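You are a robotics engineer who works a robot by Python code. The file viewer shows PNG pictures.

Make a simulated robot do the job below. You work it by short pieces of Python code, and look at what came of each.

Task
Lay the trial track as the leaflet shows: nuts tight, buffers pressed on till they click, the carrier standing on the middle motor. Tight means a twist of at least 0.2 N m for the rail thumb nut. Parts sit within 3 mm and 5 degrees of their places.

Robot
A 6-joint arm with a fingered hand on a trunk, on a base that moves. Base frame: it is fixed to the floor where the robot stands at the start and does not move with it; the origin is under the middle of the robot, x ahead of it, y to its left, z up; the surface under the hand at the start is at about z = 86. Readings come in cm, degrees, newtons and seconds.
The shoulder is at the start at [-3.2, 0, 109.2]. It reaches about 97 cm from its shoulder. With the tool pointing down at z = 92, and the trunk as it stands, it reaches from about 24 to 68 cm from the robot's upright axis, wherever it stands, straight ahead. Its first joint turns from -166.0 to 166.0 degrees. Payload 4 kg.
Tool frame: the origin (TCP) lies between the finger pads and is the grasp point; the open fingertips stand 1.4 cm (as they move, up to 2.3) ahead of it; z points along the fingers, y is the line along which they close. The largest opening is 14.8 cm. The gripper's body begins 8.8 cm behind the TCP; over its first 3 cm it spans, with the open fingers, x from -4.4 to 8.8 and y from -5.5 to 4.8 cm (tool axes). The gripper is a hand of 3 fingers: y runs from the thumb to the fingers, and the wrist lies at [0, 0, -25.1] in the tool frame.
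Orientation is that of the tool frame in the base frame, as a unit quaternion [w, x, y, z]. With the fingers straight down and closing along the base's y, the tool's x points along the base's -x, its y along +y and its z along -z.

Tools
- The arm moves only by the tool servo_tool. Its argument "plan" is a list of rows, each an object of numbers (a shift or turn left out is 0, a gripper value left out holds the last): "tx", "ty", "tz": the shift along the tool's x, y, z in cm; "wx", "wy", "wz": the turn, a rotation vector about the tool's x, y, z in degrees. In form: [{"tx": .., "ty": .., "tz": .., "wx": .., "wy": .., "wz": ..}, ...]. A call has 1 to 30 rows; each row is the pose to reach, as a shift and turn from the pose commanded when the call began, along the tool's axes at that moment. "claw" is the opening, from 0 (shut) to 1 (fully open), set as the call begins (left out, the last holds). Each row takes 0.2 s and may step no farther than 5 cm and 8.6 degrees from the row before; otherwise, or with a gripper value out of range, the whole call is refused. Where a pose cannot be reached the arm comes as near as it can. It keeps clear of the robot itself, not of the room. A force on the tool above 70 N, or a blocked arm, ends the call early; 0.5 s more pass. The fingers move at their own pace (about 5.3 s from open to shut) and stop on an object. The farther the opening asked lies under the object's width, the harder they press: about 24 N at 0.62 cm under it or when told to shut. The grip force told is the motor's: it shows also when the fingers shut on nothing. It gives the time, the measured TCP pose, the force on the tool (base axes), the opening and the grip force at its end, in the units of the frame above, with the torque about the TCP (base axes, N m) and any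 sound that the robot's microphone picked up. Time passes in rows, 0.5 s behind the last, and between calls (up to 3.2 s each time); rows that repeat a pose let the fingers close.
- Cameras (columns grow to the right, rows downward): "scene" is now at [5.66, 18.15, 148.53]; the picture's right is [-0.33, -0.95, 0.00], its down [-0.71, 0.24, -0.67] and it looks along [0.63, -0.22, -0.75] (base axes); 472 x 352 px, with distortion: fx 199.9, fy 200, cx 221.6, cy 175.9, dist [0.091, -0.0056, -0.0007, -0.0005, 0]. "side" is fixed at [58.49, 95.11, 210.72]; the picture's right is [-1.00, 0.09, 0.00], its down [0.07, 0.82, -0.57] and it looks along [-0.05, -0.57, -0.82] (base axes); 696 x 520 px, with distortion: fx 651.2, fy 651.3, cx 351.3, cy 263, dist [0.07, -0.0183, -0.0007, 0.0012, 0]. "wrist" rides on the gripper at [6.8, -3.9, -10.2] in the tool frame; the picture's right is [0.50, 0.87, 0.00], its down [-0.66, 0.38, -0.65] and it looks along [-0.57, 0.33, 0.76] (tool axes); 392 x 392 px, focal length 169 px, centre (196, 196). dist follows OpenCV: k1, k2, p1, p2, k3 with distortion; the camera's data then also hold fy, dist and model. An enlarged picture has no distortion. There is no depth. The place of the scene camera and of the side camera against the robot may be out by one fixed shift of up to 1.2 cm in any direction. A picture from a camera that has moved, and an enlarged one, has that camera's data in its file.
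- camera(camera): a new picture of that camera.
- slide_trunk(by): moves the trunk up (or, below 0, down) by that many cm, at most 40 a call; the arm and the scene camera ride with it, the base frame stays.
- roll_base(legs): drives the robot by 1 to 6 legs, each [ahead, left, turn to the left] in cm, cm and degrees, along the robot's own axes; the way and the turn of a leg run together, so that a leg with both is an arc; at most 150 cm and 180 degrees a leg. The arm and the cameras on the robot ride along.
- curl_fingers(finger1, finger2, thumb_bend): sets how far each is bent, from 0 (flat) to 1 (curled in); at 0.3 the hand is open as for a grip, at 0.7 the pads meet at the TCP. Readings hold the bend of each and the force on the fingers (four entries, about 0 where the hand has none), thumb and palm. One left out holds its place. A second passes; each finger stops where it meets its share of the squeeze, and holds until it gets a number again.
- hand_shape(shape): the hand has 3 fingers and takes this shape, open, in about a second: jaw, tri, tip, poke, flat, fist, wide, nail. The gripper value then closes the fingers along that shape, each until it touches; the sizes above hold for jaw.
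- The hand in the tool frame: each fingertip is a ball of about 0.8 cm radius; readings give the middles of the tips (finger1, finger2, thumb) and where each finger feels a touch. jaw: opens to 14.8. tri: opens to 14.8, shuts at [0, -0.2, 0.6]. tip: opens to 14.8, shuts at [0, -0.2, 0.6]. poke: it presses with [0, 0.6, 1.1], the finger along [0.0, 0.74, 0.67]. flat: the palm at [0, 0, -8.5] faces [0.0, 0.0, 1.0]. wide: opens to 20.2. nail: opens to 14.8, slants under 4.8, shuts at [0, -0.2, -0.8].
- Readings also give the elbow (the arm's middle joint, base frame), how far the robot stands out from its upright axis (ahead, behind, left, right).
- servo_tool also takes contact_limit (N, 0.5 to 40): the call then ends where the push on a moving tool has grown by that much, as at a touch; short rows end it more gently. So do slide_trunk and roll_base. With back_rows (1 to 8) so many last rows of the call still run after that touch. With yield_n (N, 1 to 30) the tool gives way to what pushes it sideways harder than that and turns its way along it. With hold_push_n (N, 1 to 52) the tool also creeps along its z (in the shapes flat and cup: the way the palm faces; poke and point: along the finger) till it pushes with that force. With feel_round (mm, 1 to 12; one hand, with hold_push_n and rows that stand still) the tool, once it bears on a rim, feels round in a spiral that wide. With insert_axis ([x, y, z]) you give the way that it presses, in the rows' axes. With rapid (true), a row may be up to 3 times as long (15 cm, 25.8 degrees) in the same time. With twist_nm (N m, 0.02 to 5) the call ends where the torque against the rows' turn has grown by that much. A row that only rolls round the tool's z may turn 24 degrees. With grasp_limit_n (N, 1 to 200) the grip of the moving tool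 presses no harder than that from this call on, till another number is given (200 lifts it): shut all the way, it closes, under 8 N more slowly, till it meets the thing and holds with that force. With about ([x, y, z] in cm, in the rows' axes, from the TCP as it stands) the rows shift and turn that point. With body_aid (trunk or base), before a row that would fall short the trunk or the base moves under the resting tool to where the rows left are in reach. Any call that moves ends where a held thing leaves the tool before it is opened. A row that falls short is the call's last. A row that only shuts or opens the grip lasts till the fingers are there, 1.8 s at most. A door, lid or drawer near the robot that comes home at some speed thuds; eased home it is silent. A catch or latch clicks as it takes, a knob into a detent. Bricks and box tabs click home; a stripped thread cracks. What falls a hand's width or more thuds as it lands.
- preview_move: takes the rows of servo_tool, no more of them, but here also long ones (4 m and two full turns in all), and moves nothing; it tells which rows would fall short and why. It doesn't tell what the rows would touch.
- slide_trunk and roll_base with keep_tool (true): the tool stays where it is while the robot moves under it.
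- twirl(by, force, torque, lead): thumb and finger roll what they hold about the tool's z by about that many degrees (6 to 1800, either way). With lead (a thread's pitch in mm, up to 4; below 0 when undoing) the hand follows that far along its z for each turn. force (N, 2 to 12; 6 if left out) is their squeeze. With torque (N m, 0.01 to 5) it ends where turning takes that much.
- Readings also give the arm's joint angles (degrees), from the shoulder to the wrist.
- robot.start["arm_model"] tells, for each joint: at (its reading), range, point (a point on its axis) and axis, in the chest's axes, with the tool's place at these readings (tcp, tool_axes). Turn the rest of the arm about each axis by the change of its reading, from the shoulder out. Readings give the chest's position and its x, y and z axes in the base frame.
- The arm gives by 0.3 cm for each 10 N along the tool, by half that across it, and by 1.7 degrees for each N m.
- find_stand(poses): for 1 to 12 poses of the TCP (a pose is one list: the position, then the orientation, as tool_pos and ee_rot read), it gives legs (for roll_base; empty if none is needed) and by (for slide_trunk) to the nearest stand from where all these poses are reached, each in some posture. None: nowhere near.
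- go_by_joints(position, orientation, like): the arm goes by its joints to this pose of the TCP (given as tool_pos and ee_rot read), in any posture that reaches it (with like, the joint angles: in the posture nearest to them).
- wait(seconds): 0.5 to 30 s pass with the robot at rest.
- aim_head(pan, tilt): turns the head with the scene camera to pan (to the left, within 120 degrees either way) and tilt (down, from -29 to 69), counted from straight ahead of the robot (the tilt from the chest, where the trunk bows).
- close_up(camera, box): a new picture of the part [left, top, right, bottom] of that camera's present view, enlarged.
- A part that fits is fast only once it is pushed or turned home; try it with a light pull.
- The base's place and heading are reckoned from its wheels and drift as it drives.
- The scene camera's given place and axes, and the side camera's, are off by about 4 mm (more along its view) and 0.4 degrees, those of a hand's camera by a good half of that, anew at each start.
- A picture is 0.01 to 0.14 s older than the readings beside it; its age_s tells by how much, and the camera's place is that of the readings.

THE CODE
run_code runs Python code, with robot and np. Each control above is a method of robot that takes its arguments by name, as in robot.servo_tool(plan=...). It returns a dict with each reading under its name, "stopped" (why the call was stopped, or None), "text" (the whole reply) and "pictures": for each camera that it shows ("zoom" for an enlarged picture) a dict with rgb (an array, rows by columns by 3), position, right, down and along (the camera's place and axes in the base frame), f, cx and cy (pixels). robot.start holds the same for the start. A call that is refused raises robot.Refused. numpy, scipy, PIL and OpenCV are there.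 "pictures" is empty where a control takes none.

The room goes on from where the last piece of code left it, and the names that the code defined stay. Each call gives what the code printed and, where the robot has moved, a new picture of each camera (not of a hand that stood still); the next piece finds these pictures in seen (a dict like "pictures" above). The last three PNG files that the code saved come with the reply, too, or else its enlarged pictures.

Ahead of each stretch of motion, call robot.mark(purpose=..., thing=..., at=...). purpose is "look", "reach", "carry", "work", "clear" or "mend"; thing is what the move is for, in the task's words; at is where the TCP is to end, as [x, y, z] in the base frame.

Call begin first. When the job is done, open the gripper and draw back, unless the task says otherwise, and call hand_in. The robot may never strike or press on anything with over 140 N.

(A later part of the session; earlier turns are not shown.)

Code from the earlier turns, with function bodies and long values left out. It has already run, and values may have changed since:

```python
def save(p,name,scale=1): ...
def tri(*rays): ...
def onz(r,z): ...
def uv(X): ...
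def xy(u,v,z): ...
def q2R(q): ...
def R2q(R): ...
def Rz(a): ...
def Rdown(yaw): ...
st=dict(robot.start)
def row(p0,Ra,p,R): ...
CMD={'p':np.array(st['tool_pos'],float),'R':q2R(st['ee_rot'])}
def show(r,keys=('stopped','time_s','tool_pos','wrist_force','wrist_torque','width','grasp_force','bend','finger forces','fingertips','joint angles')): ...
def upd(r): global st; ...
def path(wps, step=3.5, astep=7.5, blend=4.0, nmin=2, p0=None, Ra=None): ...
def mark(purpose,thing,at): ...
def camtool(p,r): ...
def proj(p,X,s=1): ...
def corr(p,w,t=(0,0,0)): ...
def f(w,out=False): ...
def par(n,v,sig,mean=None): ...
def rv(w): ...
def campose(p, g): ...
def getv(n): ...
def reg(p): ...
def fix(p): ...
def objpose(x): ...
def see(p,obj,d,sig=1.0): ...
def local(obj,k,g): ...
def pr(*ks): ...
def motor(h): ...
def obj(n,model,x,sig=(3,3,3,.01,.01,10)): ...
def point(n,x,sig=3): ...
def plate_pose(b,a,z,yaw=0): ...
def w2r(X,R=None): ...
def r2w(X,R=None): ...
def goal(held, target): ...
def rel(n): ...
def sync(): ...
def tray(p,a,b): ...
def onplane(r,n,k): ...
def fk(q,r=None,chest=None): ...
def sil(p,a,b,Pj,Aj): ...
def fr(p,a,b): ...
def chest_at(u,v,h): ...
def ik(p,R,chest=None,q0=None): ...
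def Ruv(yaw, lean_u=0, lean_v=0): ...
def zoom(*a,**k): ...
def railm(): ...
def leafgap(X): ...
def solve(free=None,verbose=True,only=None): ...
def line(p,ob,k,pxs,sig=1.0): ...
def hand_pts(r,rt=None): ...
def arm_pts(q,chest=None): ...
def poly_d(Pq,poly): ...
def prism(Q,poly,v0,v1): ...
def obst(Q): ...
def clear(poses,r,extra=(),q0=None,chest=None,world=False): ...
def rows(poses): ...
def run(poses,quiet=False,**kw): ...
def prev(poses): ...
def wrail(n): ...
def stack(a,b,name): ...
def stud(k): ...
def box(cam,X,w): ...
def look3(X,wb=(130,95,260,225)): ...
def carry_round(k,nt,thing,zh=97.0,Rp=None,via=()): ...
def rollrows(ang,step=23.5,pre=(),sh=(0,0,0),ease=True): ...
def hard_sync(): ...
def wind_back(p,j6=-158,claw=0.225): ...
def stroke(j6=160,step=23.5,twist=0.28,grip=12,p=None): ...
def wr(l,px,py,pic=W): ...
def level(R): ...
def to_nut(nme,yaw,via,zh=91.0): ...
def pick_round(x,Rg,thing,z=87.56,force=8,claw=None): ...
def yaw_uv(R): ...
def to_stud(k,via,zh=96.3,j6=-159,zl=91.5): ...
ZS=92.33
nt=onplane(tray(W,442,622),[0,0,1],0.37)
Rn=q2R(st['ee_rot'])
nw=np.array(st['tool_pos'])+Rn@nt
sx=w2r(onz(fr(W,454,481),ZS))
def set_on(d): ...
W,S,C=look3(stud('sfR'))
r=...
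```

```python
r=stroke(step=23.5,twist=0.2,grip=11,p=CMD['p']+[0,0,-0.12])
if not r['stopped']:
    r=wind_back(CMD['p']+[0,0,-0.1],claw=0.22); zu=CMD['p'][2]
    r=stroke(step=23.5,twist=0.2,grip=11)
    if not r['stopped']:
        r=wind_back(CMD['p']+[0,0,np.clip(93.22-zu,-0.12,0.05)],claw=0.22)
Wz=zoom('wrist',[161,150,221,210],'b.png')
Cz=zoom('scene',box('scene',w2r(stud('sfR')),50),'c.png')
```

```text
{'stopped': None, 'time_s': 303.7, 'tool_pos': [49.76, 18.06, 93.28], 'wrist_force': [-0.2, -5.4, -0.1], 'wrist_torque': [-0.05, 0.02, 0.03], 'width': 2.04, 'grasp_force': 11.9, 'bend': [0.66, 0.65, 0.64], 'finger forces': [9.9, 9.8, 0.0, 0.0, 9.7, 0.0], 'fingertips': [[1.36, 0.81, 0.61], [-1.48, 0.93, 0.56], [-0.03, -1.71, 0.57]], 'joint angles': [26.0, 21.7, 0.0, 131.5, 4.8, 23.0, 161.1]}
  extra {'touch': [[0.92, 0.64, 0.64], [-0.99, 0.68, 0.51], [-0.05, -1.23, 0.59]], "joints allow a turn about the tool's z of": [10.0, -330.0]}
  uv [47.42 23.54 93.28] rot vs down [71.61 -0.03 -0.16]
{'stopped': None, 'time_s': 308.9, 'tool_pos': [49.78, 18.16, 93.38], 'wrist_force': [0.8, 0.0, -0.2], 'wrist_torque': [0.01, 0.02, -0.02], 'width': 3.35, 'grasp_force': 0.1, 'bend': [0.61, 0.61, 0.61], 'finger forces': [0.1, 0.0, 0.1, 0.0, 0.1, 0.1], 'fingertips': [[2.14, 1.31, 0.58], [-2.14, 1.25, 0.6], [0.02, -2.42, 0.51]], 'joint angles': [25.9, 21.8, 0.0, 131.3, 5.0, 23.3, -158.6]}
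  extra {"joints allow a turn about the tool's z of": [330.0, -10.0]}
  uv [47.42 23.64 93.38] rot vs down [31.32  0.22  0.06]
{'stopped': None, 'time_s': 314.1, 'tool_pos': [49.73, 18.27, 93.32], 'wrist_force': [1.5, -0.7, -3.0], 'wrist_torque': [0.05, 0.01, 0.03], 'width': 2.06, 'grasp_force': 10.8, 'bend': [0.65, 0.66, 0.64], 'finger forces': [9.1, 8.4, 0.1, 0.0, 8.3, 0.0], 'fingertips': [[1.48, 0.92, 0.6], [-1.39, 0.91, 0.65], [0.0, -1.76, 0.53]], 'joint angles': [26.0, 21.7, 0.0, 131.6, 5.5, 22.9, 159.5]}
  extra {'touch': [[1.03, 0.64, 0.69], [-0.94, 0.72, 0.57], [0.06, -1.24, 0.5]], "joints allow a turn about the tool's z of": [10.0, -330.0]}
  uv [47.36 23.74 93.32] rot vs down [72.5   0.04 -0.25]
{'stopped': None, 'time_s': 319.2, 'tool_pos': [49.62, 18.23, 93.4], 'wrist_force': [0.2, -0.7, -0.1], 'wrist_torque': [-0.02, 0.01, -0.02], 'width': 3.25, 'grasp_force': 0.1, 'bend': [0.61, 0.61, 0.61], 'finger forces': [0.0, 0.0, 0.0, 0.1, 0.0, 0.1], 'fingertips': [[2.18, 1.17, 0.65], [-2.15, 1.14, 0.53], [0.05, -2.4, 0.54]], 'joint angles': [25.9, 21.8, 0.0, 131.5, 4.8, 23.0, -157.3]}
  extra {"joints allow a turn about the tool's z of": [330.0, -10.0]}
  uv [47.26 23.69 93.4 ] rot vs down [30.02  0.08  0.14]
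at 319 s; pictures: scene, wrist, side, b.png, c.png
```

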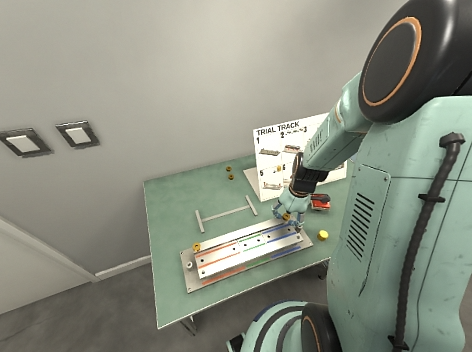

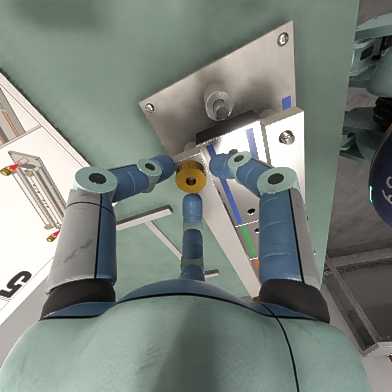

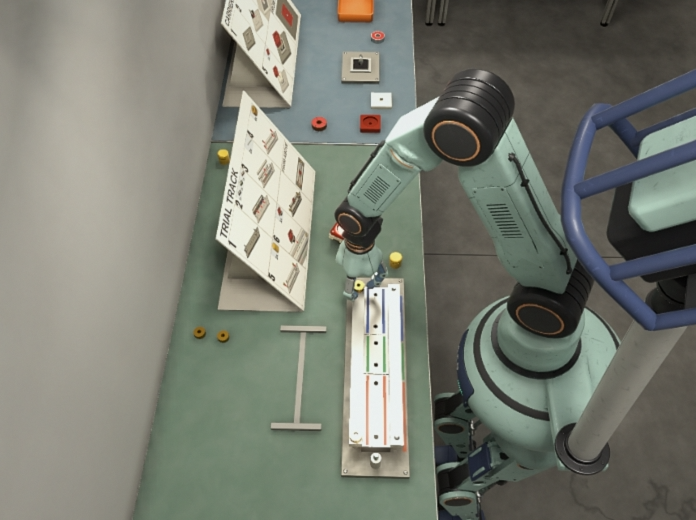

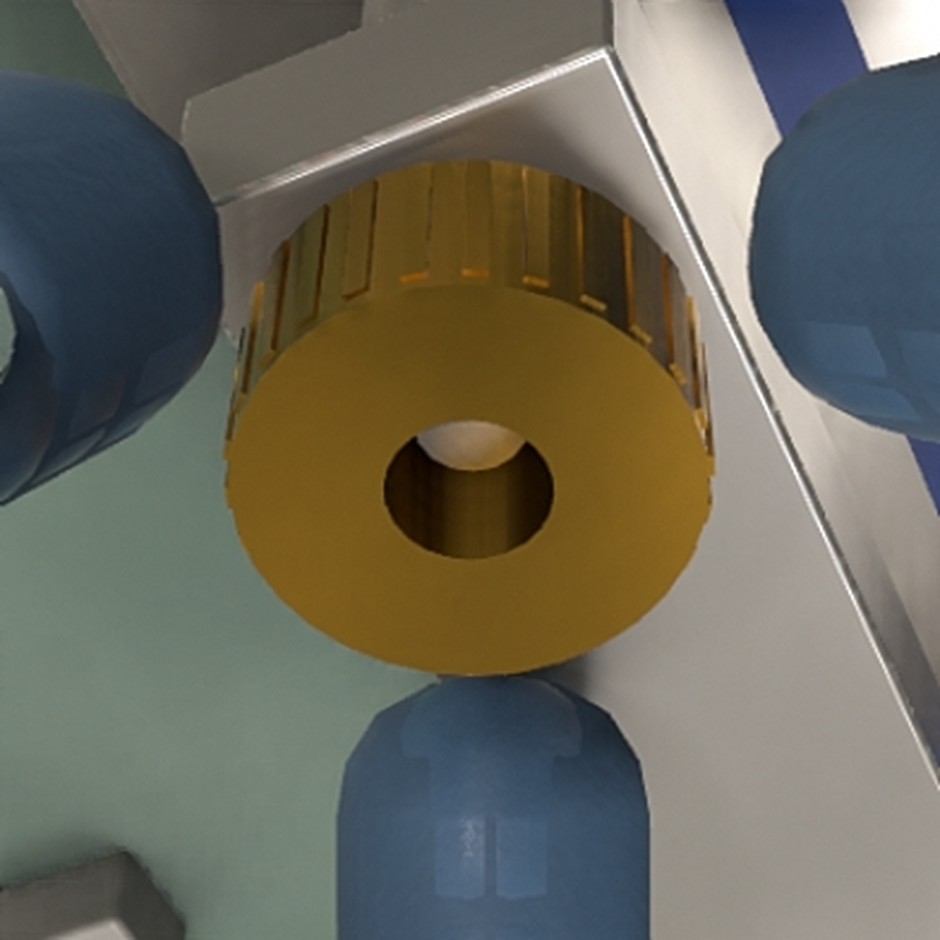

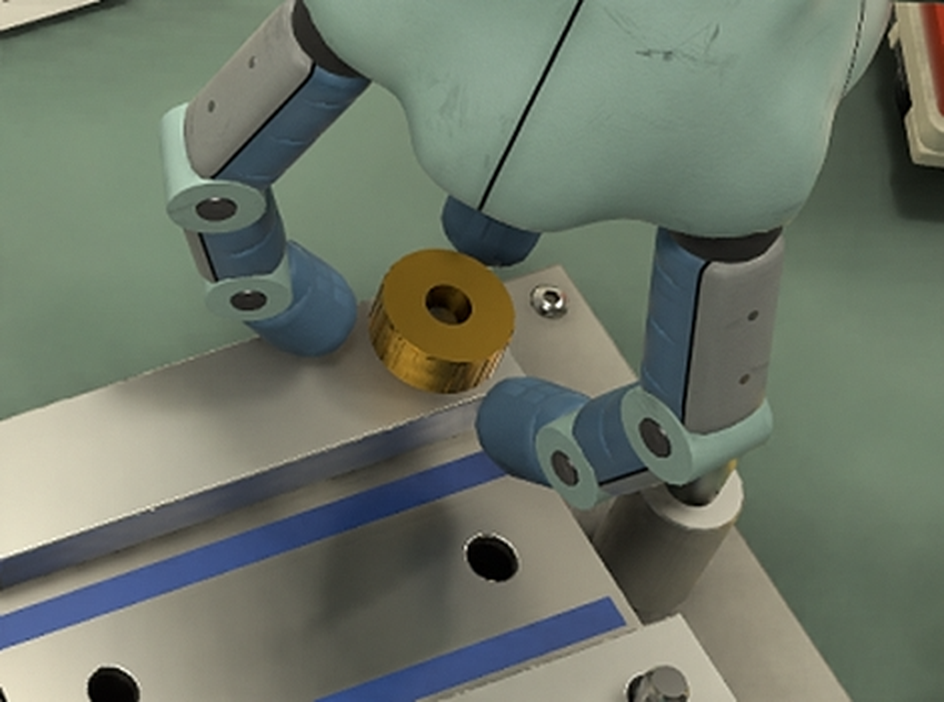

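```python
r=stroke(step=23.5,twist=0.2,grip=11,p=CMD['p']+[0,0,-0.06])
if not r['stopped']:
    r=wind_back(CMD['p']+[0,0,0.0],claw=0.22)
Wz=zoom('wrist',[161,150,221,210],'b.png')
Cz=zoom('scene',box('scene',w2r(stud('sfR')),50),'c.png')
```

```text
{'stopped': None, 'time_s': 323.9, 'tool_pos': [49.25, 17.7, 93.06], 'wrist_force': [-5.8, -15.5, 0.2], 'wrist_torque': [-0.06, 0.09, 0.05], 'width': 1.76, 'grasp_force': 11.2, 'bend': [0.68, 0.65, 0.65], 'finger forces': [9.1, 12.6, 0.1, 0.0, 12.7, 0.0], 'fingertips': [[1.1, 0.58, 0.46], [-1.06, 1.7, 0.58], [-0.02, -1.77, 0.62]], 'joint angles': [26.2, 22.2, 0.0, 131.3, 4.2, 22.9, 160.5]}
  extra {'touch': [[0.57, 0.46, 0.47], [-1.1, 1.31, 1.34], [-0.18, -1.26, 0.63]], "joints allow a turn about the tool's z of": [10.0, -330.0]}
  uv [46.95 23.12 93.06] rot vs down [72.59  0.02  0.16]
{'stopped': None, 'time_s': 329.6, 'tool_pos': [49.55, 18.14, 93.15], 'wrist_force': [-0.2, 1.4, -1.4], 'wrist_torque': [0.03, 0.02, 0.06], 'width': 3.3, 'grasp_force': 0.1, 'bend': [0.62, 0.61, 0.61], 'finger forces': [0.0, 0.0, 0.0, 0.1, 0.0, 0.0], 'fingertips': [[2.05, 1.25, 0.61], [-2.11, 1.23, 0.59], [0.03, -2.46, 0.56]], 'joint angles': [25.9, 21.9, 0.0, 131.5, 5.1, 22.8, -158.6]}
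  extra {"joints allow a turn about the tool's z of": [330.0, -10.0]}
  uv [47.2  23.59 93.15] rot vs down [31.21  0.14 -0.08]
at 330 s; pictures: scene, wrist, side, b.png, c.png
```

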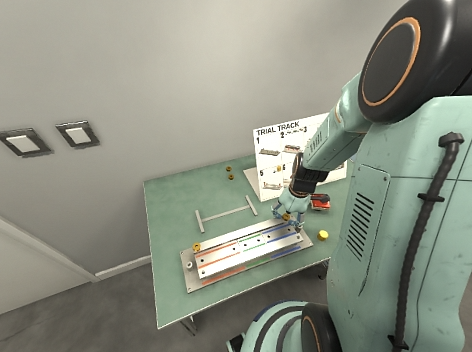

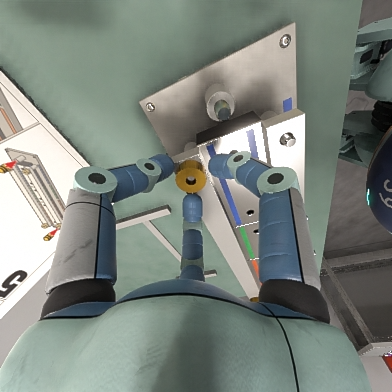

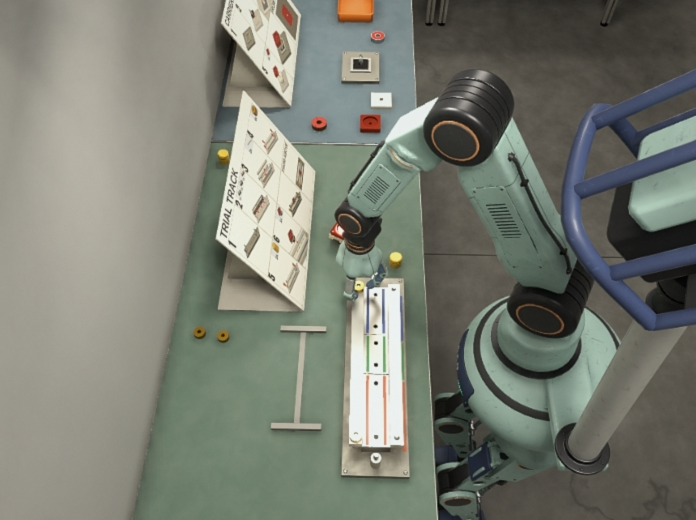

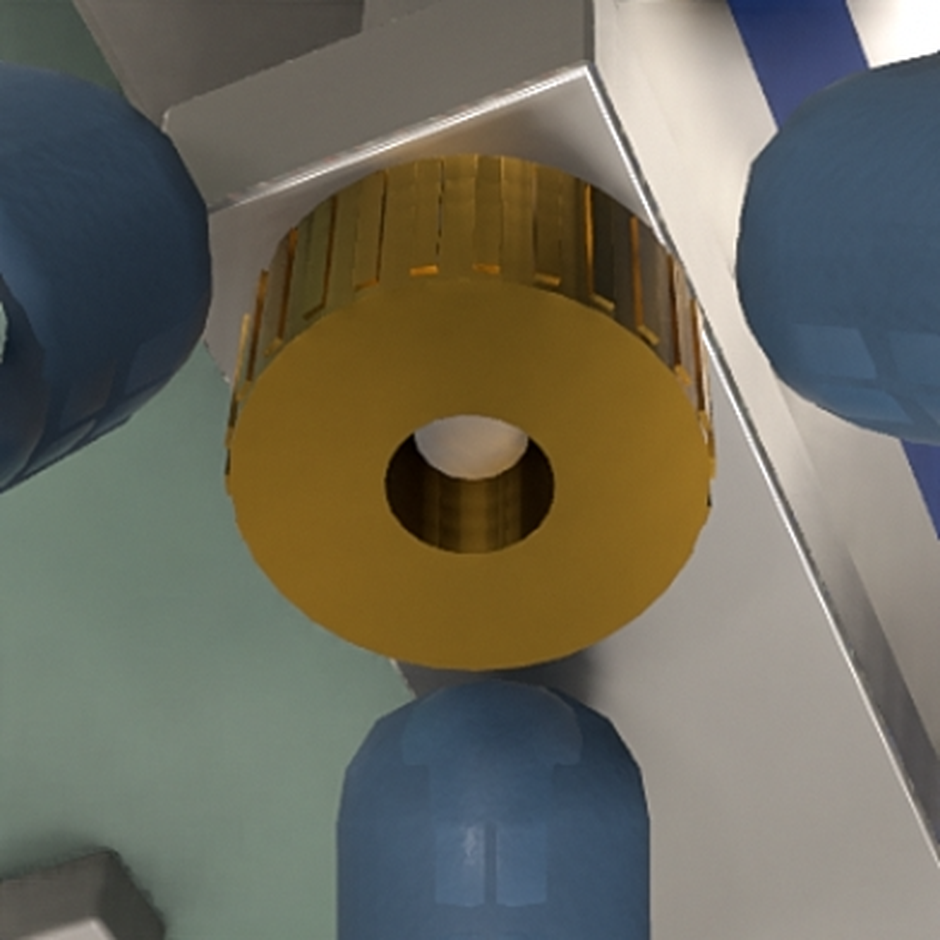

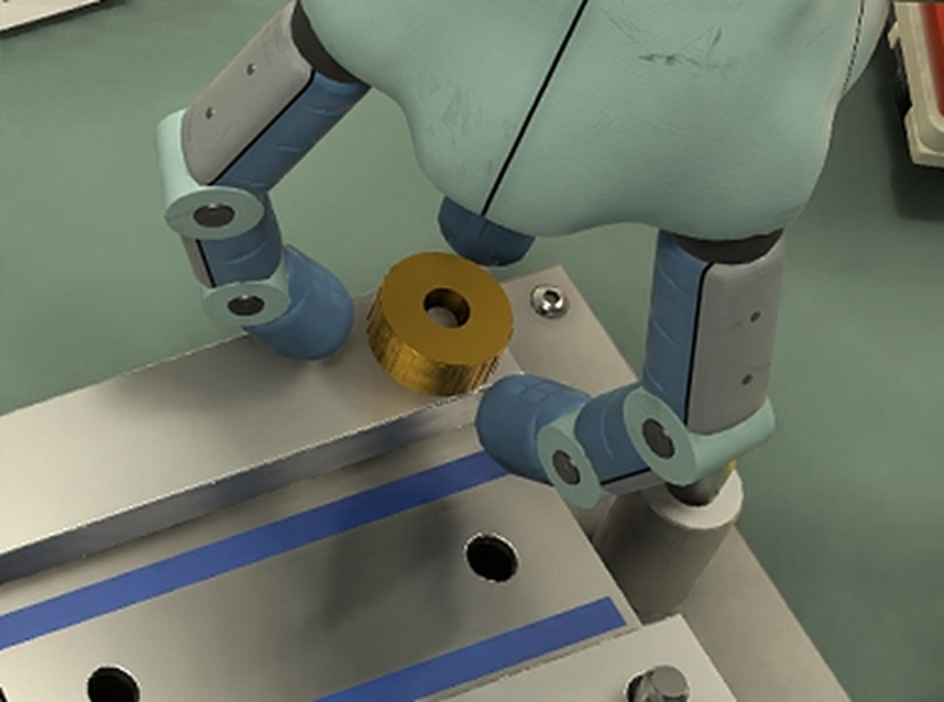

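```python
r=stroke(j6=st['joint angles'][-1]+185,step=7,twist=0.28,grip=23,p=CMD['p']+[0.03,0.02,0.03])
Wz=zoom('wrist',[161,150,221,210],'b.png')
Cz=zoom('scene',box('scene',w2r(stud('sfR')),50),'c.png')
```

```text
{'stopped': None, 'time_s': 336.9, 'tool_pos': [49.69, 18.09, 93.17], 'wrist_force': [0.4, -5.1, 0.5], 'wrist_torque': [-0.03, 0.01, 0.09], 'width': 1.92, 'grasp_force': 23.2, 'bend': [0.66, 0.66, 0.64], 'finger forces': [21.3, 19.7, 0.1, 0.0, 18.9, 0.1], 'fingertips': [[1.27, 1.0, 0.48], [-1.33, 0.93, 0.5], [0.02, -1.61, 0.48]], 'joint angles': [25.7, 22.0, 0.0, 131.6, 4.4, 22.4, 27.4]}
  extra {'touch': [[0.93, 0.66, 0.49], [-0.86, 0.66, 0.58], [-0.09, -1.1, 0.45]], "joints allow a turn about the tool's z of": [140.0, -200.0]}
  uv [47.34 23.56 93.17] rot vs down [-154.1    -0.22   -0.05]
at 337 s; pictures: scene, wrist, side, b.png, c.png
```

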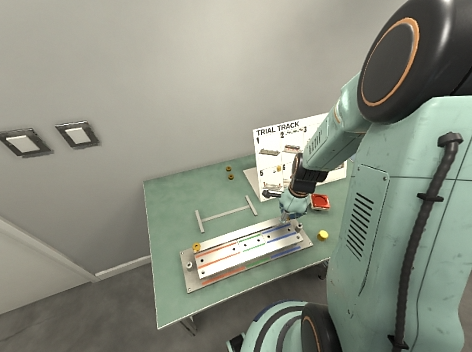

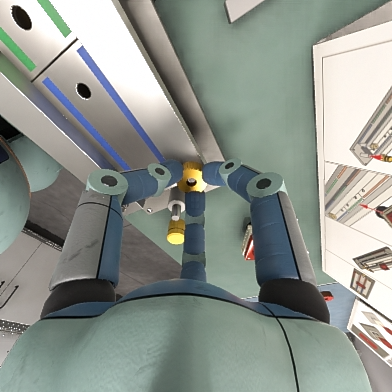

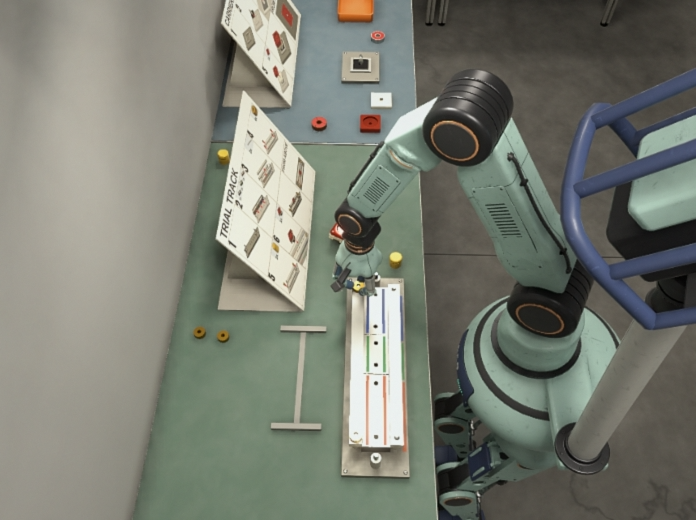

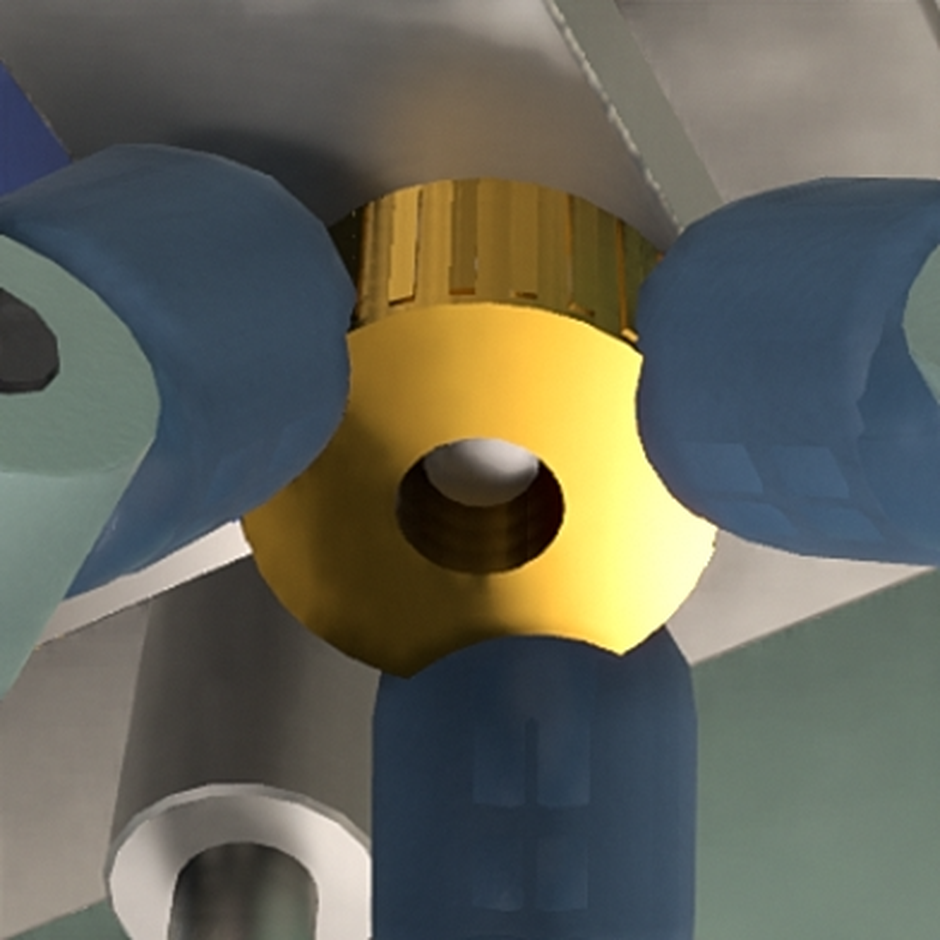

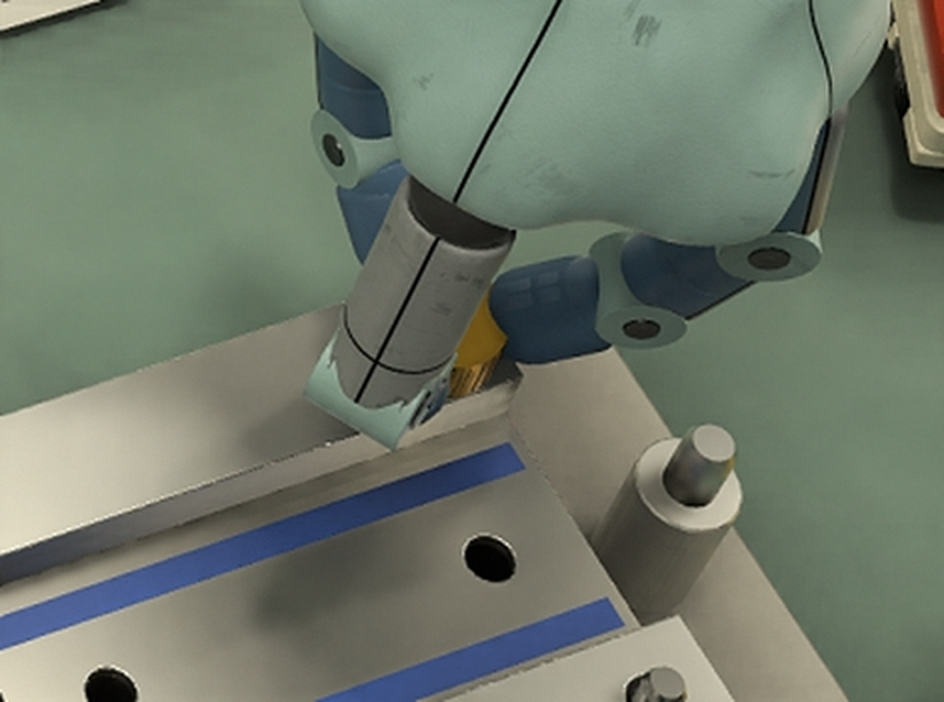

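```python
r=stroke(j6=st['joint angles'][-1]+110,step=4,twist=0.21,grip=23)
Wz=zoom('wrist',[161,150,221,210],'b.png')
```

```text
{'stopped': 'stopped in row 14: the torque grew by the amount asked; the commanded pose is now the measured one', 'time_s': 340.8, 'tool_pos': [49.64, 18.02, 93.14], 'wrist_force': [-0.5, -2.3, -0.4], 'wrist_torque': [0.03, 0.01, 0.29], 'width': 1.87, 'grasp_force': 23.3, 'bend': [0.66, 0.67, 0.64], 'finger forces': [19.6, 22.4, 0.0, 0.1, 25.7, 0.0], 'fingertips': [[1.27, 1.0, 0.48], [-1.1, 1.1, 0.56], [-0.01, -1.71, 0.54]], 'joint angles': [26.0, 22.1, 0.0, 131.5, 4.8, 22.6, 73.1]}
  extra {'touch': [[0.84, 0.72, 0.53], [-0.81, 0.69, 0.51], [0.15, -1.15, 0.58]], "joints allow a turn about the tool's z of": [100.0, -240.0], 'stopped in row 14': 'the torque grew by the amount asked; the commanded pose is now the measured one'}
  uv [47.3  23.48 93.14] rot vs down [159.49  -0.02  -0.11]
at 341 s; pictures: scene, wrist, side, b.png
```

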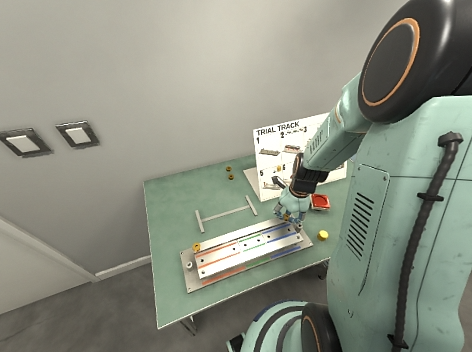

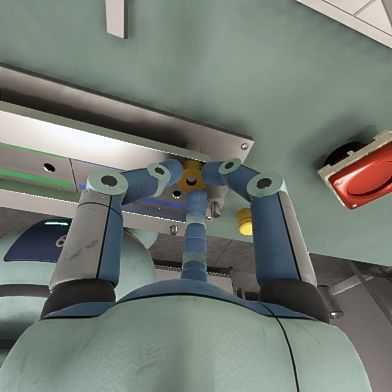

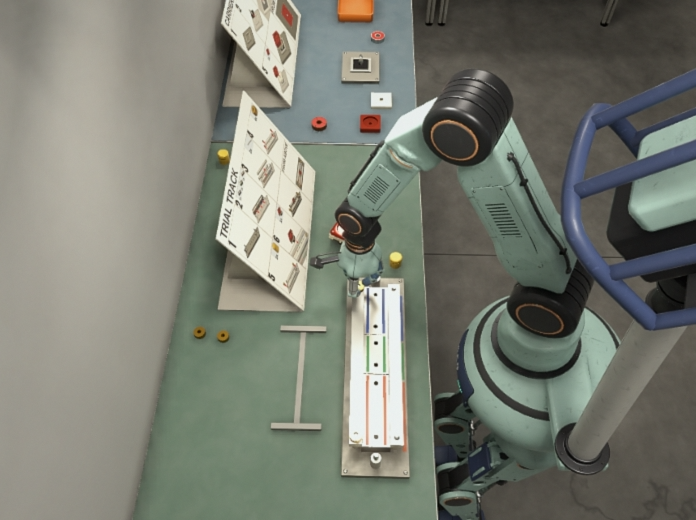

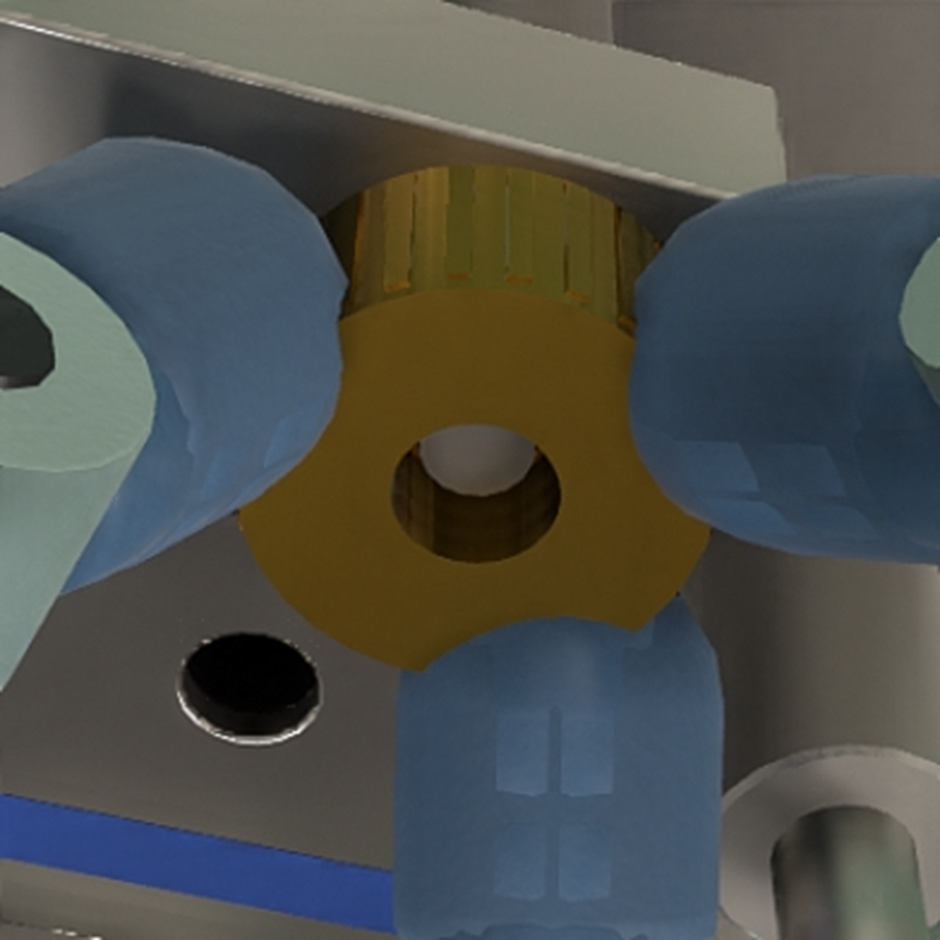

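```python
PAR_n2=xy(76.3,34.1,87.2)
def to_nut(xw_,yaw,via,zh=91.0,rr=2.7):
    xn=w2r(xw_); Rg=Ruv(yaw); p0=CMD['p'].copy(); y0=yaw_uv(CMD['R'])
    qg,_=ik(np.r_[xn[:2],zh],Rg,q0=[0,40,0,100,0,35,-90-yaw]); q0=st['joint angles']
    dy=-((qg[6]+qg[0])-(q0[6]+q0[0])); dy+=((yaw-y0-dy+180)%360-180)
    wps=[(np.r_[p0[:2],96.5],Ruv(y0+np.sign(dy)*5))]+[(w2r(xy(*v_)),Ruv(y0+dy*f_)) for v_,f_ in via]+[(np.r_[xn[:2],zh],Rg)]
    ps=path(wps,step=3.5,astep=8.3,blend=3.0)
    b_,qs=clear(ps,rr); print(dy,len(ps),b_,qs[-1]); t_=prev(ps); print(t_)
    return ps,xn,Rg,t_.startswith('every') and min(v[0] for v in b_.values())>1.2
hard_sync()
ps,xn,Rg,ok=to_nut(PAR_n2,-50,[((58,35.5,96),0.6),((71,36.5,94.5),0.95)])
if ok:
    mark('reach','rail thumb nut',np.r_[xn[:2],87.5])
    r=run([(CMD['p'],CMD['R'])]+ps,claw=0.26); sync()
    W,S,C=look3(r2w(xn)); print(proj(fix(W),r2w(xn),2.4))
```

```text
144.05717596932968 21 {'leaf': (3.19, 'body', 20), 'prop': (10.68, 'knuckle', 20), 'foot': (5.92, 'finger', 20), 'wall': (6.78, 'knuckle', 20), 'leaf2': (61.48, 'knuckle', 0)} [  5.35  50.87   0.    73.96   0.49  50.94 -46.15]
every row is in reach
{'stopped': None, 'time_s': 346.3, 'tool_pos': [79.54, 24.45, 90.94], 'wrist_force': [-0.6, 1.5, -0.4], 'wrist_torque': [-0.04, 0.03, 0.01], 'width': 4.03, 'grasp_force': 0.0, 'bend': [0.6, 0.6, 0.59], 'finger forces': [0.0, 0.1, 0.1, 0.1, 0.1, 0.0], 'fingertips': [[2.35, 1.39, 0.63], [-2.27, 1.48, 0.51], [0.03, -2.68, 0.61]], 'joint angles': [5.6, 51.1, 0.0, 73.8, 0.7, 50.9, -45.9]}
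  extra {"joints allow a turn about the tool's z of": [210.0, -120.0]}
  uv [76.29 33.23 90.94] rot vs down [-57.13   0.16   0.05]
[466.4 465.9]
at 346 s; pictures: scene, wrist, side, a.png, b.png, c.png
```

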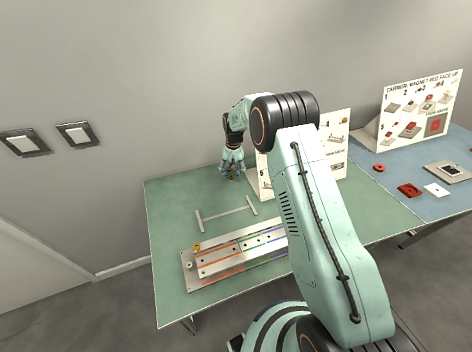

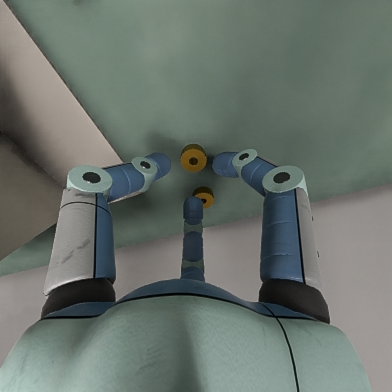

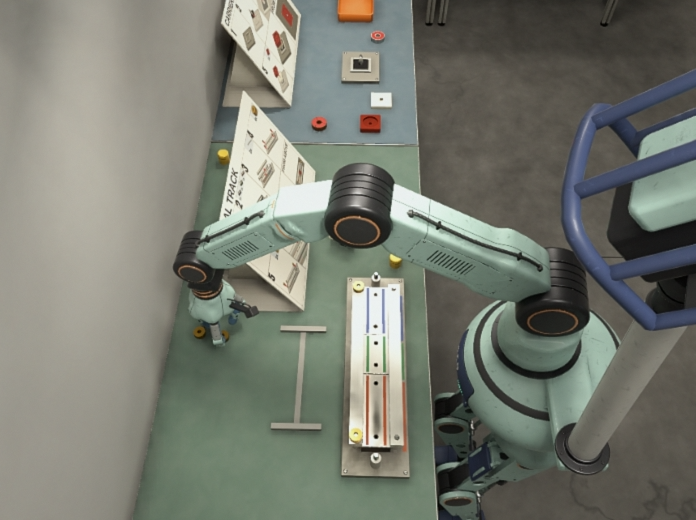

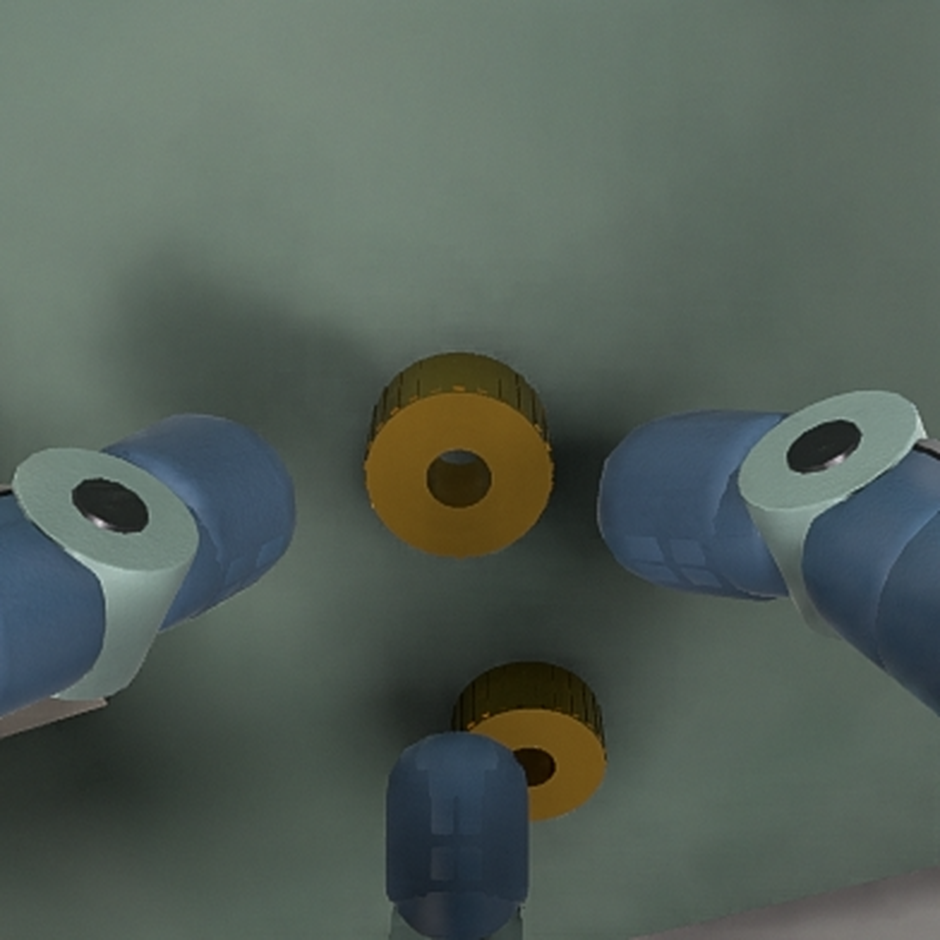

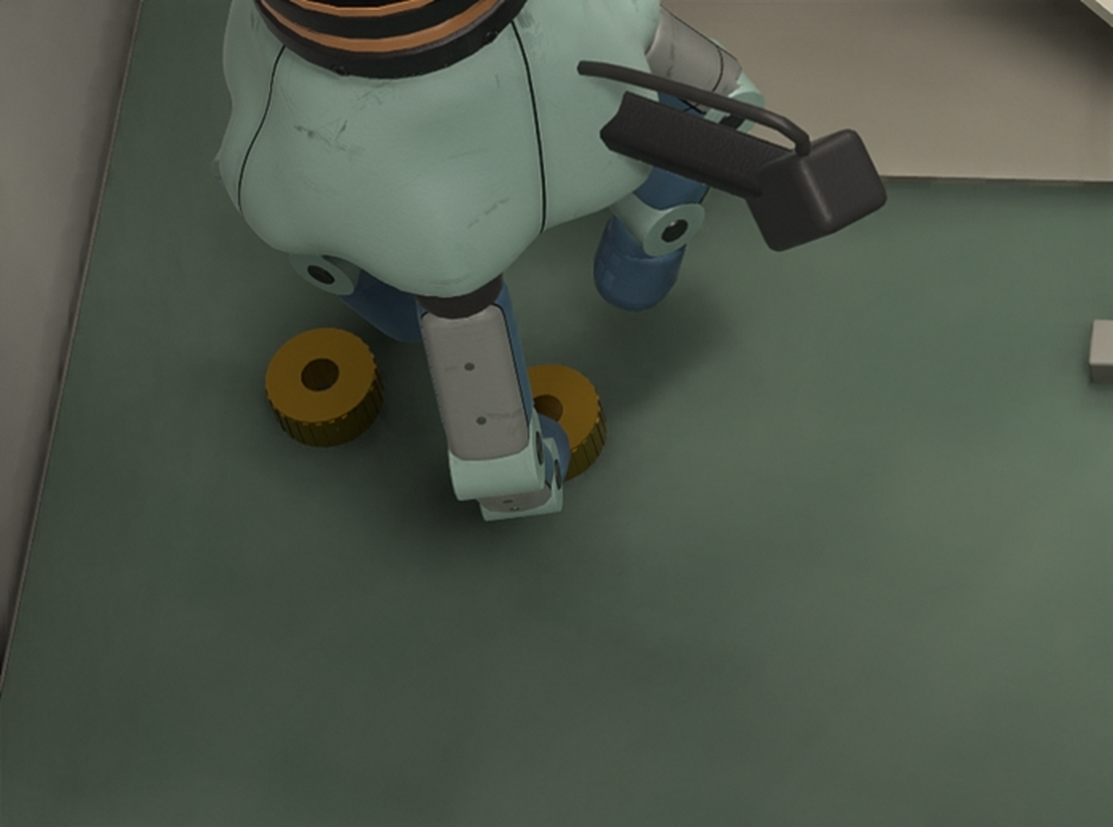

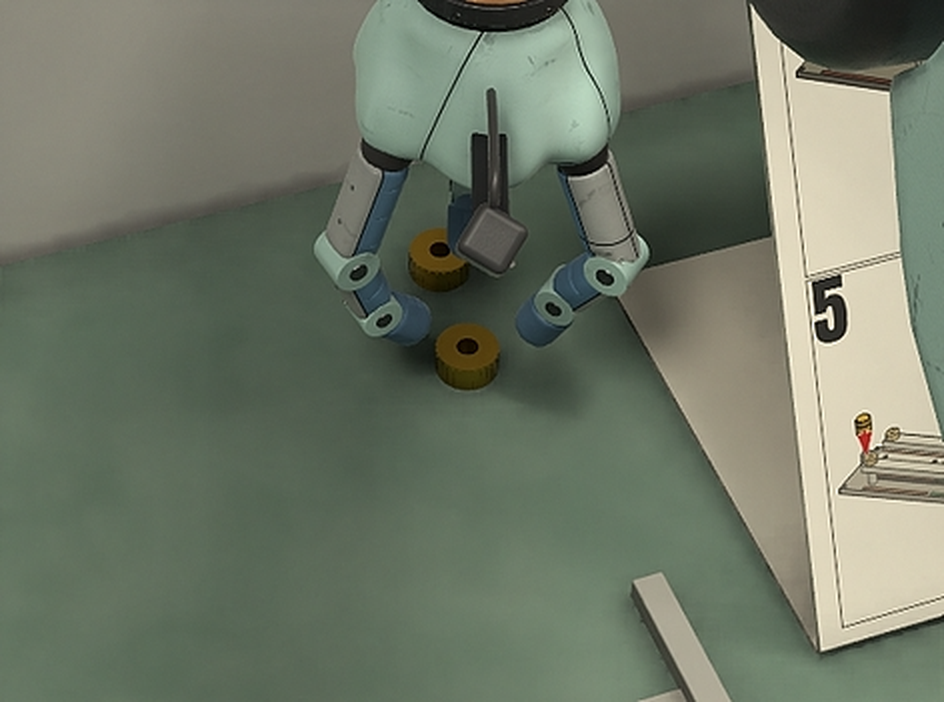

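```python
xw=onz(fr(W,459,478.5),87.2); xw1=onz(fr(W,529,767),87.2); print(uv(xw),uv(xw1))
r=pick_round(w2r(xw),Ruv(-65),'rail thumb nut',claw=0.225,force=9)
W=zoom('wrist',[130,95,260,225],'a.png')
if r: ps,ok,s_=to_stud('snL',[((62,43,96.5),0.35)],zh=96.7)
```

```text
[76.44 33.94 87.2 ] [81.64 33.14 87.2 ]
{'stopped': None, 'time_s': 348.3, 'tool_pos': [79.62, 24.7, 87.59], 'wrist_force': [-0.7, 0.4, 0.7], 'wrist_torque': [0.01, -0.02, -0.01], 'width': 3.29, 'grasp_force': 0.1, 'bend': [0.61, 0.61, 0.61], 'finger forces': [0.0, 0.1, 0.0, 0.0, 0.1, 0.0], 'fingertips': [[2.14, 1.23, 0.55], [-2.06, 1.19, 0.7], [0.08, -2.45, 0.56]], 'joint angles': [5.2, 54.5, 0.0, 73.1, 0.0, 48.3, -30.9]}
  extra {"joints allow a turn about the tool's z of": [200.0, -140.0]}
  uv [76.34 33.49 87.59] rot vs down [-71.36  -0.21   0.29]
{'stopped': None, 'time_s': 349.8, 'tool_pos': [79.62, 24.71, 87.58], 'wrist_force': [0.5, 0.4, 0.9], 'wrist_torque': [0.03, 0.0, 0.01], 'width': 1.89, 'grasp_force': 9.0, 'bend': [0.65, 0.65, 0.65], 'finger forces': [7.8, 9.3, 0.0, 0.0, 8.6, 0.0], 'fingertips': [[1.5, 0.8, 0.48], [-1.5, 0.95, 0.65], [0.0, -1.66, 0.54]], 'joint angles': [5.2, 54.5, 0.0, 73.1, 0.0, 48.3, -30.9]}
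  extra {'mean force': [-0.08, -0.53, 0.57], 'touch': [[1.01, 0.63, 0.54], [-0.98, 0.57, 0.61], [-0.13, -1.2, 0.68]], "joints allow a turn about the tool's z of": [200.0, -140.0]}
  uv [76.34 33.5  87.58] rot vs down [-71.36  -0.21   0.29]
175.664457074119 25 {'leaf': (3.16, 'body', 1), 'prop': (10.7, 'body', 0), 'foot': (5.4, 'finger', 0), 'wall': (7.65, 'knuckle', 0), 'leaf2': (68.36, 'body', 0)} [ -34.94   10.82    0.    141.84   -6.     23.98 -160.82]
every row is in reach
at 350 s; pictures: scene, wrist, side, a.png
```

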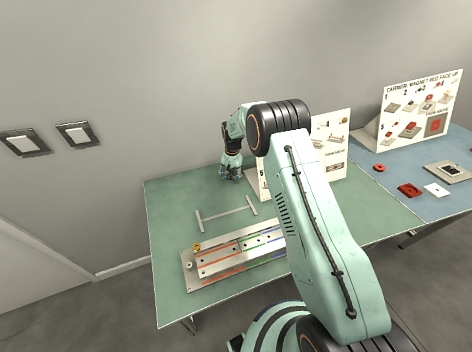

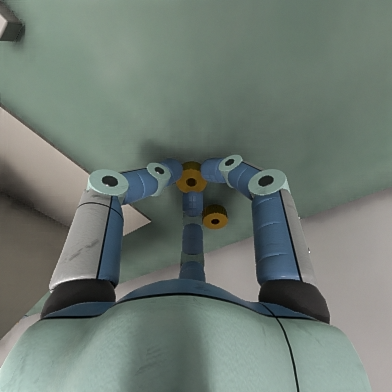

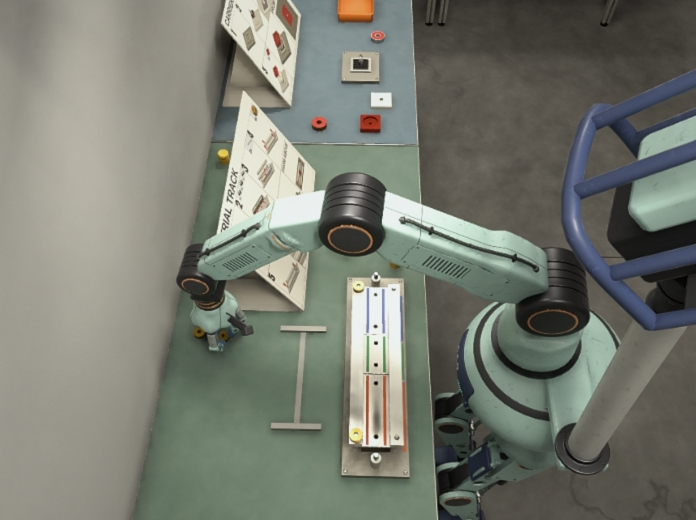

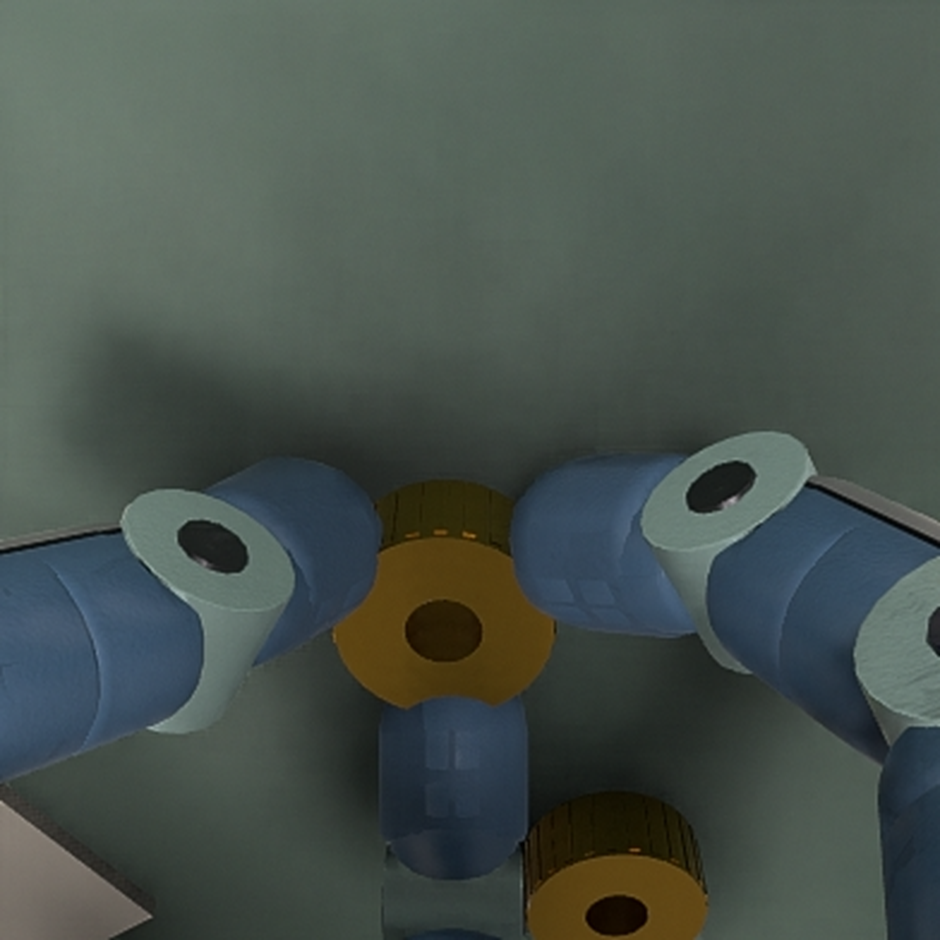

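```python
yl=yaw_uv(ps[-1][1])
t_=robot.preview_move(plan=rows(ps[::3]+[ps[-1]]+[(np.r_[s_[:2],93.0],Ruv(yl-a)) for a in range(0,321,40)]))['text'].split('\nfingertips')[0]; print(t_)
if ok and t_.startswith('every'):
    mark('carry','rail thumb nut',np.r_[s_[:2],93.6]); r=run(ps); sync()
    W,S,C=look3(stud('snL')); print(proj(fix(W),stud('snL'),2.4))
```

```text
every row is in reach
{'stopped': None, 'time_s': 355.3, 'tool_pos': [45.66, 52.07, 96.5], 'wrist_force': [0.0, 0.0, 0.1], 'wrist_torque': [-0.07, -0.02, -0.01], 'width': 1.89, 'grasp_force': 9.1, 'bend': [0.66, 0.65, 0.65], 'finger forces': [7.4, 9.4, 0.0, 0.0, 9.1, 0.0], 'fingertips': [[1.5, 0.8, 0.48], [-1.43, 0.77, 0.6], [0.0, -1.66, 0.54]], 'joint angles': [-35.2, 11.4, 0.0, 141.7, -6.3, 23.8, -160.5]}
  extra {'touch': [[1.06, 0.63, 0.51], [-1.11, 0.56, 0.61], [-0.09, -1.27, 0.53]], "joints allow a turn about the tool's z of": [330.0, -10.0]}
  uv [39.52 56.87 96.5 ] rot vs down [104.38  -0.36   0.28]
[445.23 447.08]
at 355 s; pictures: scene, wrist, side, a.png, b.png, c.png
```

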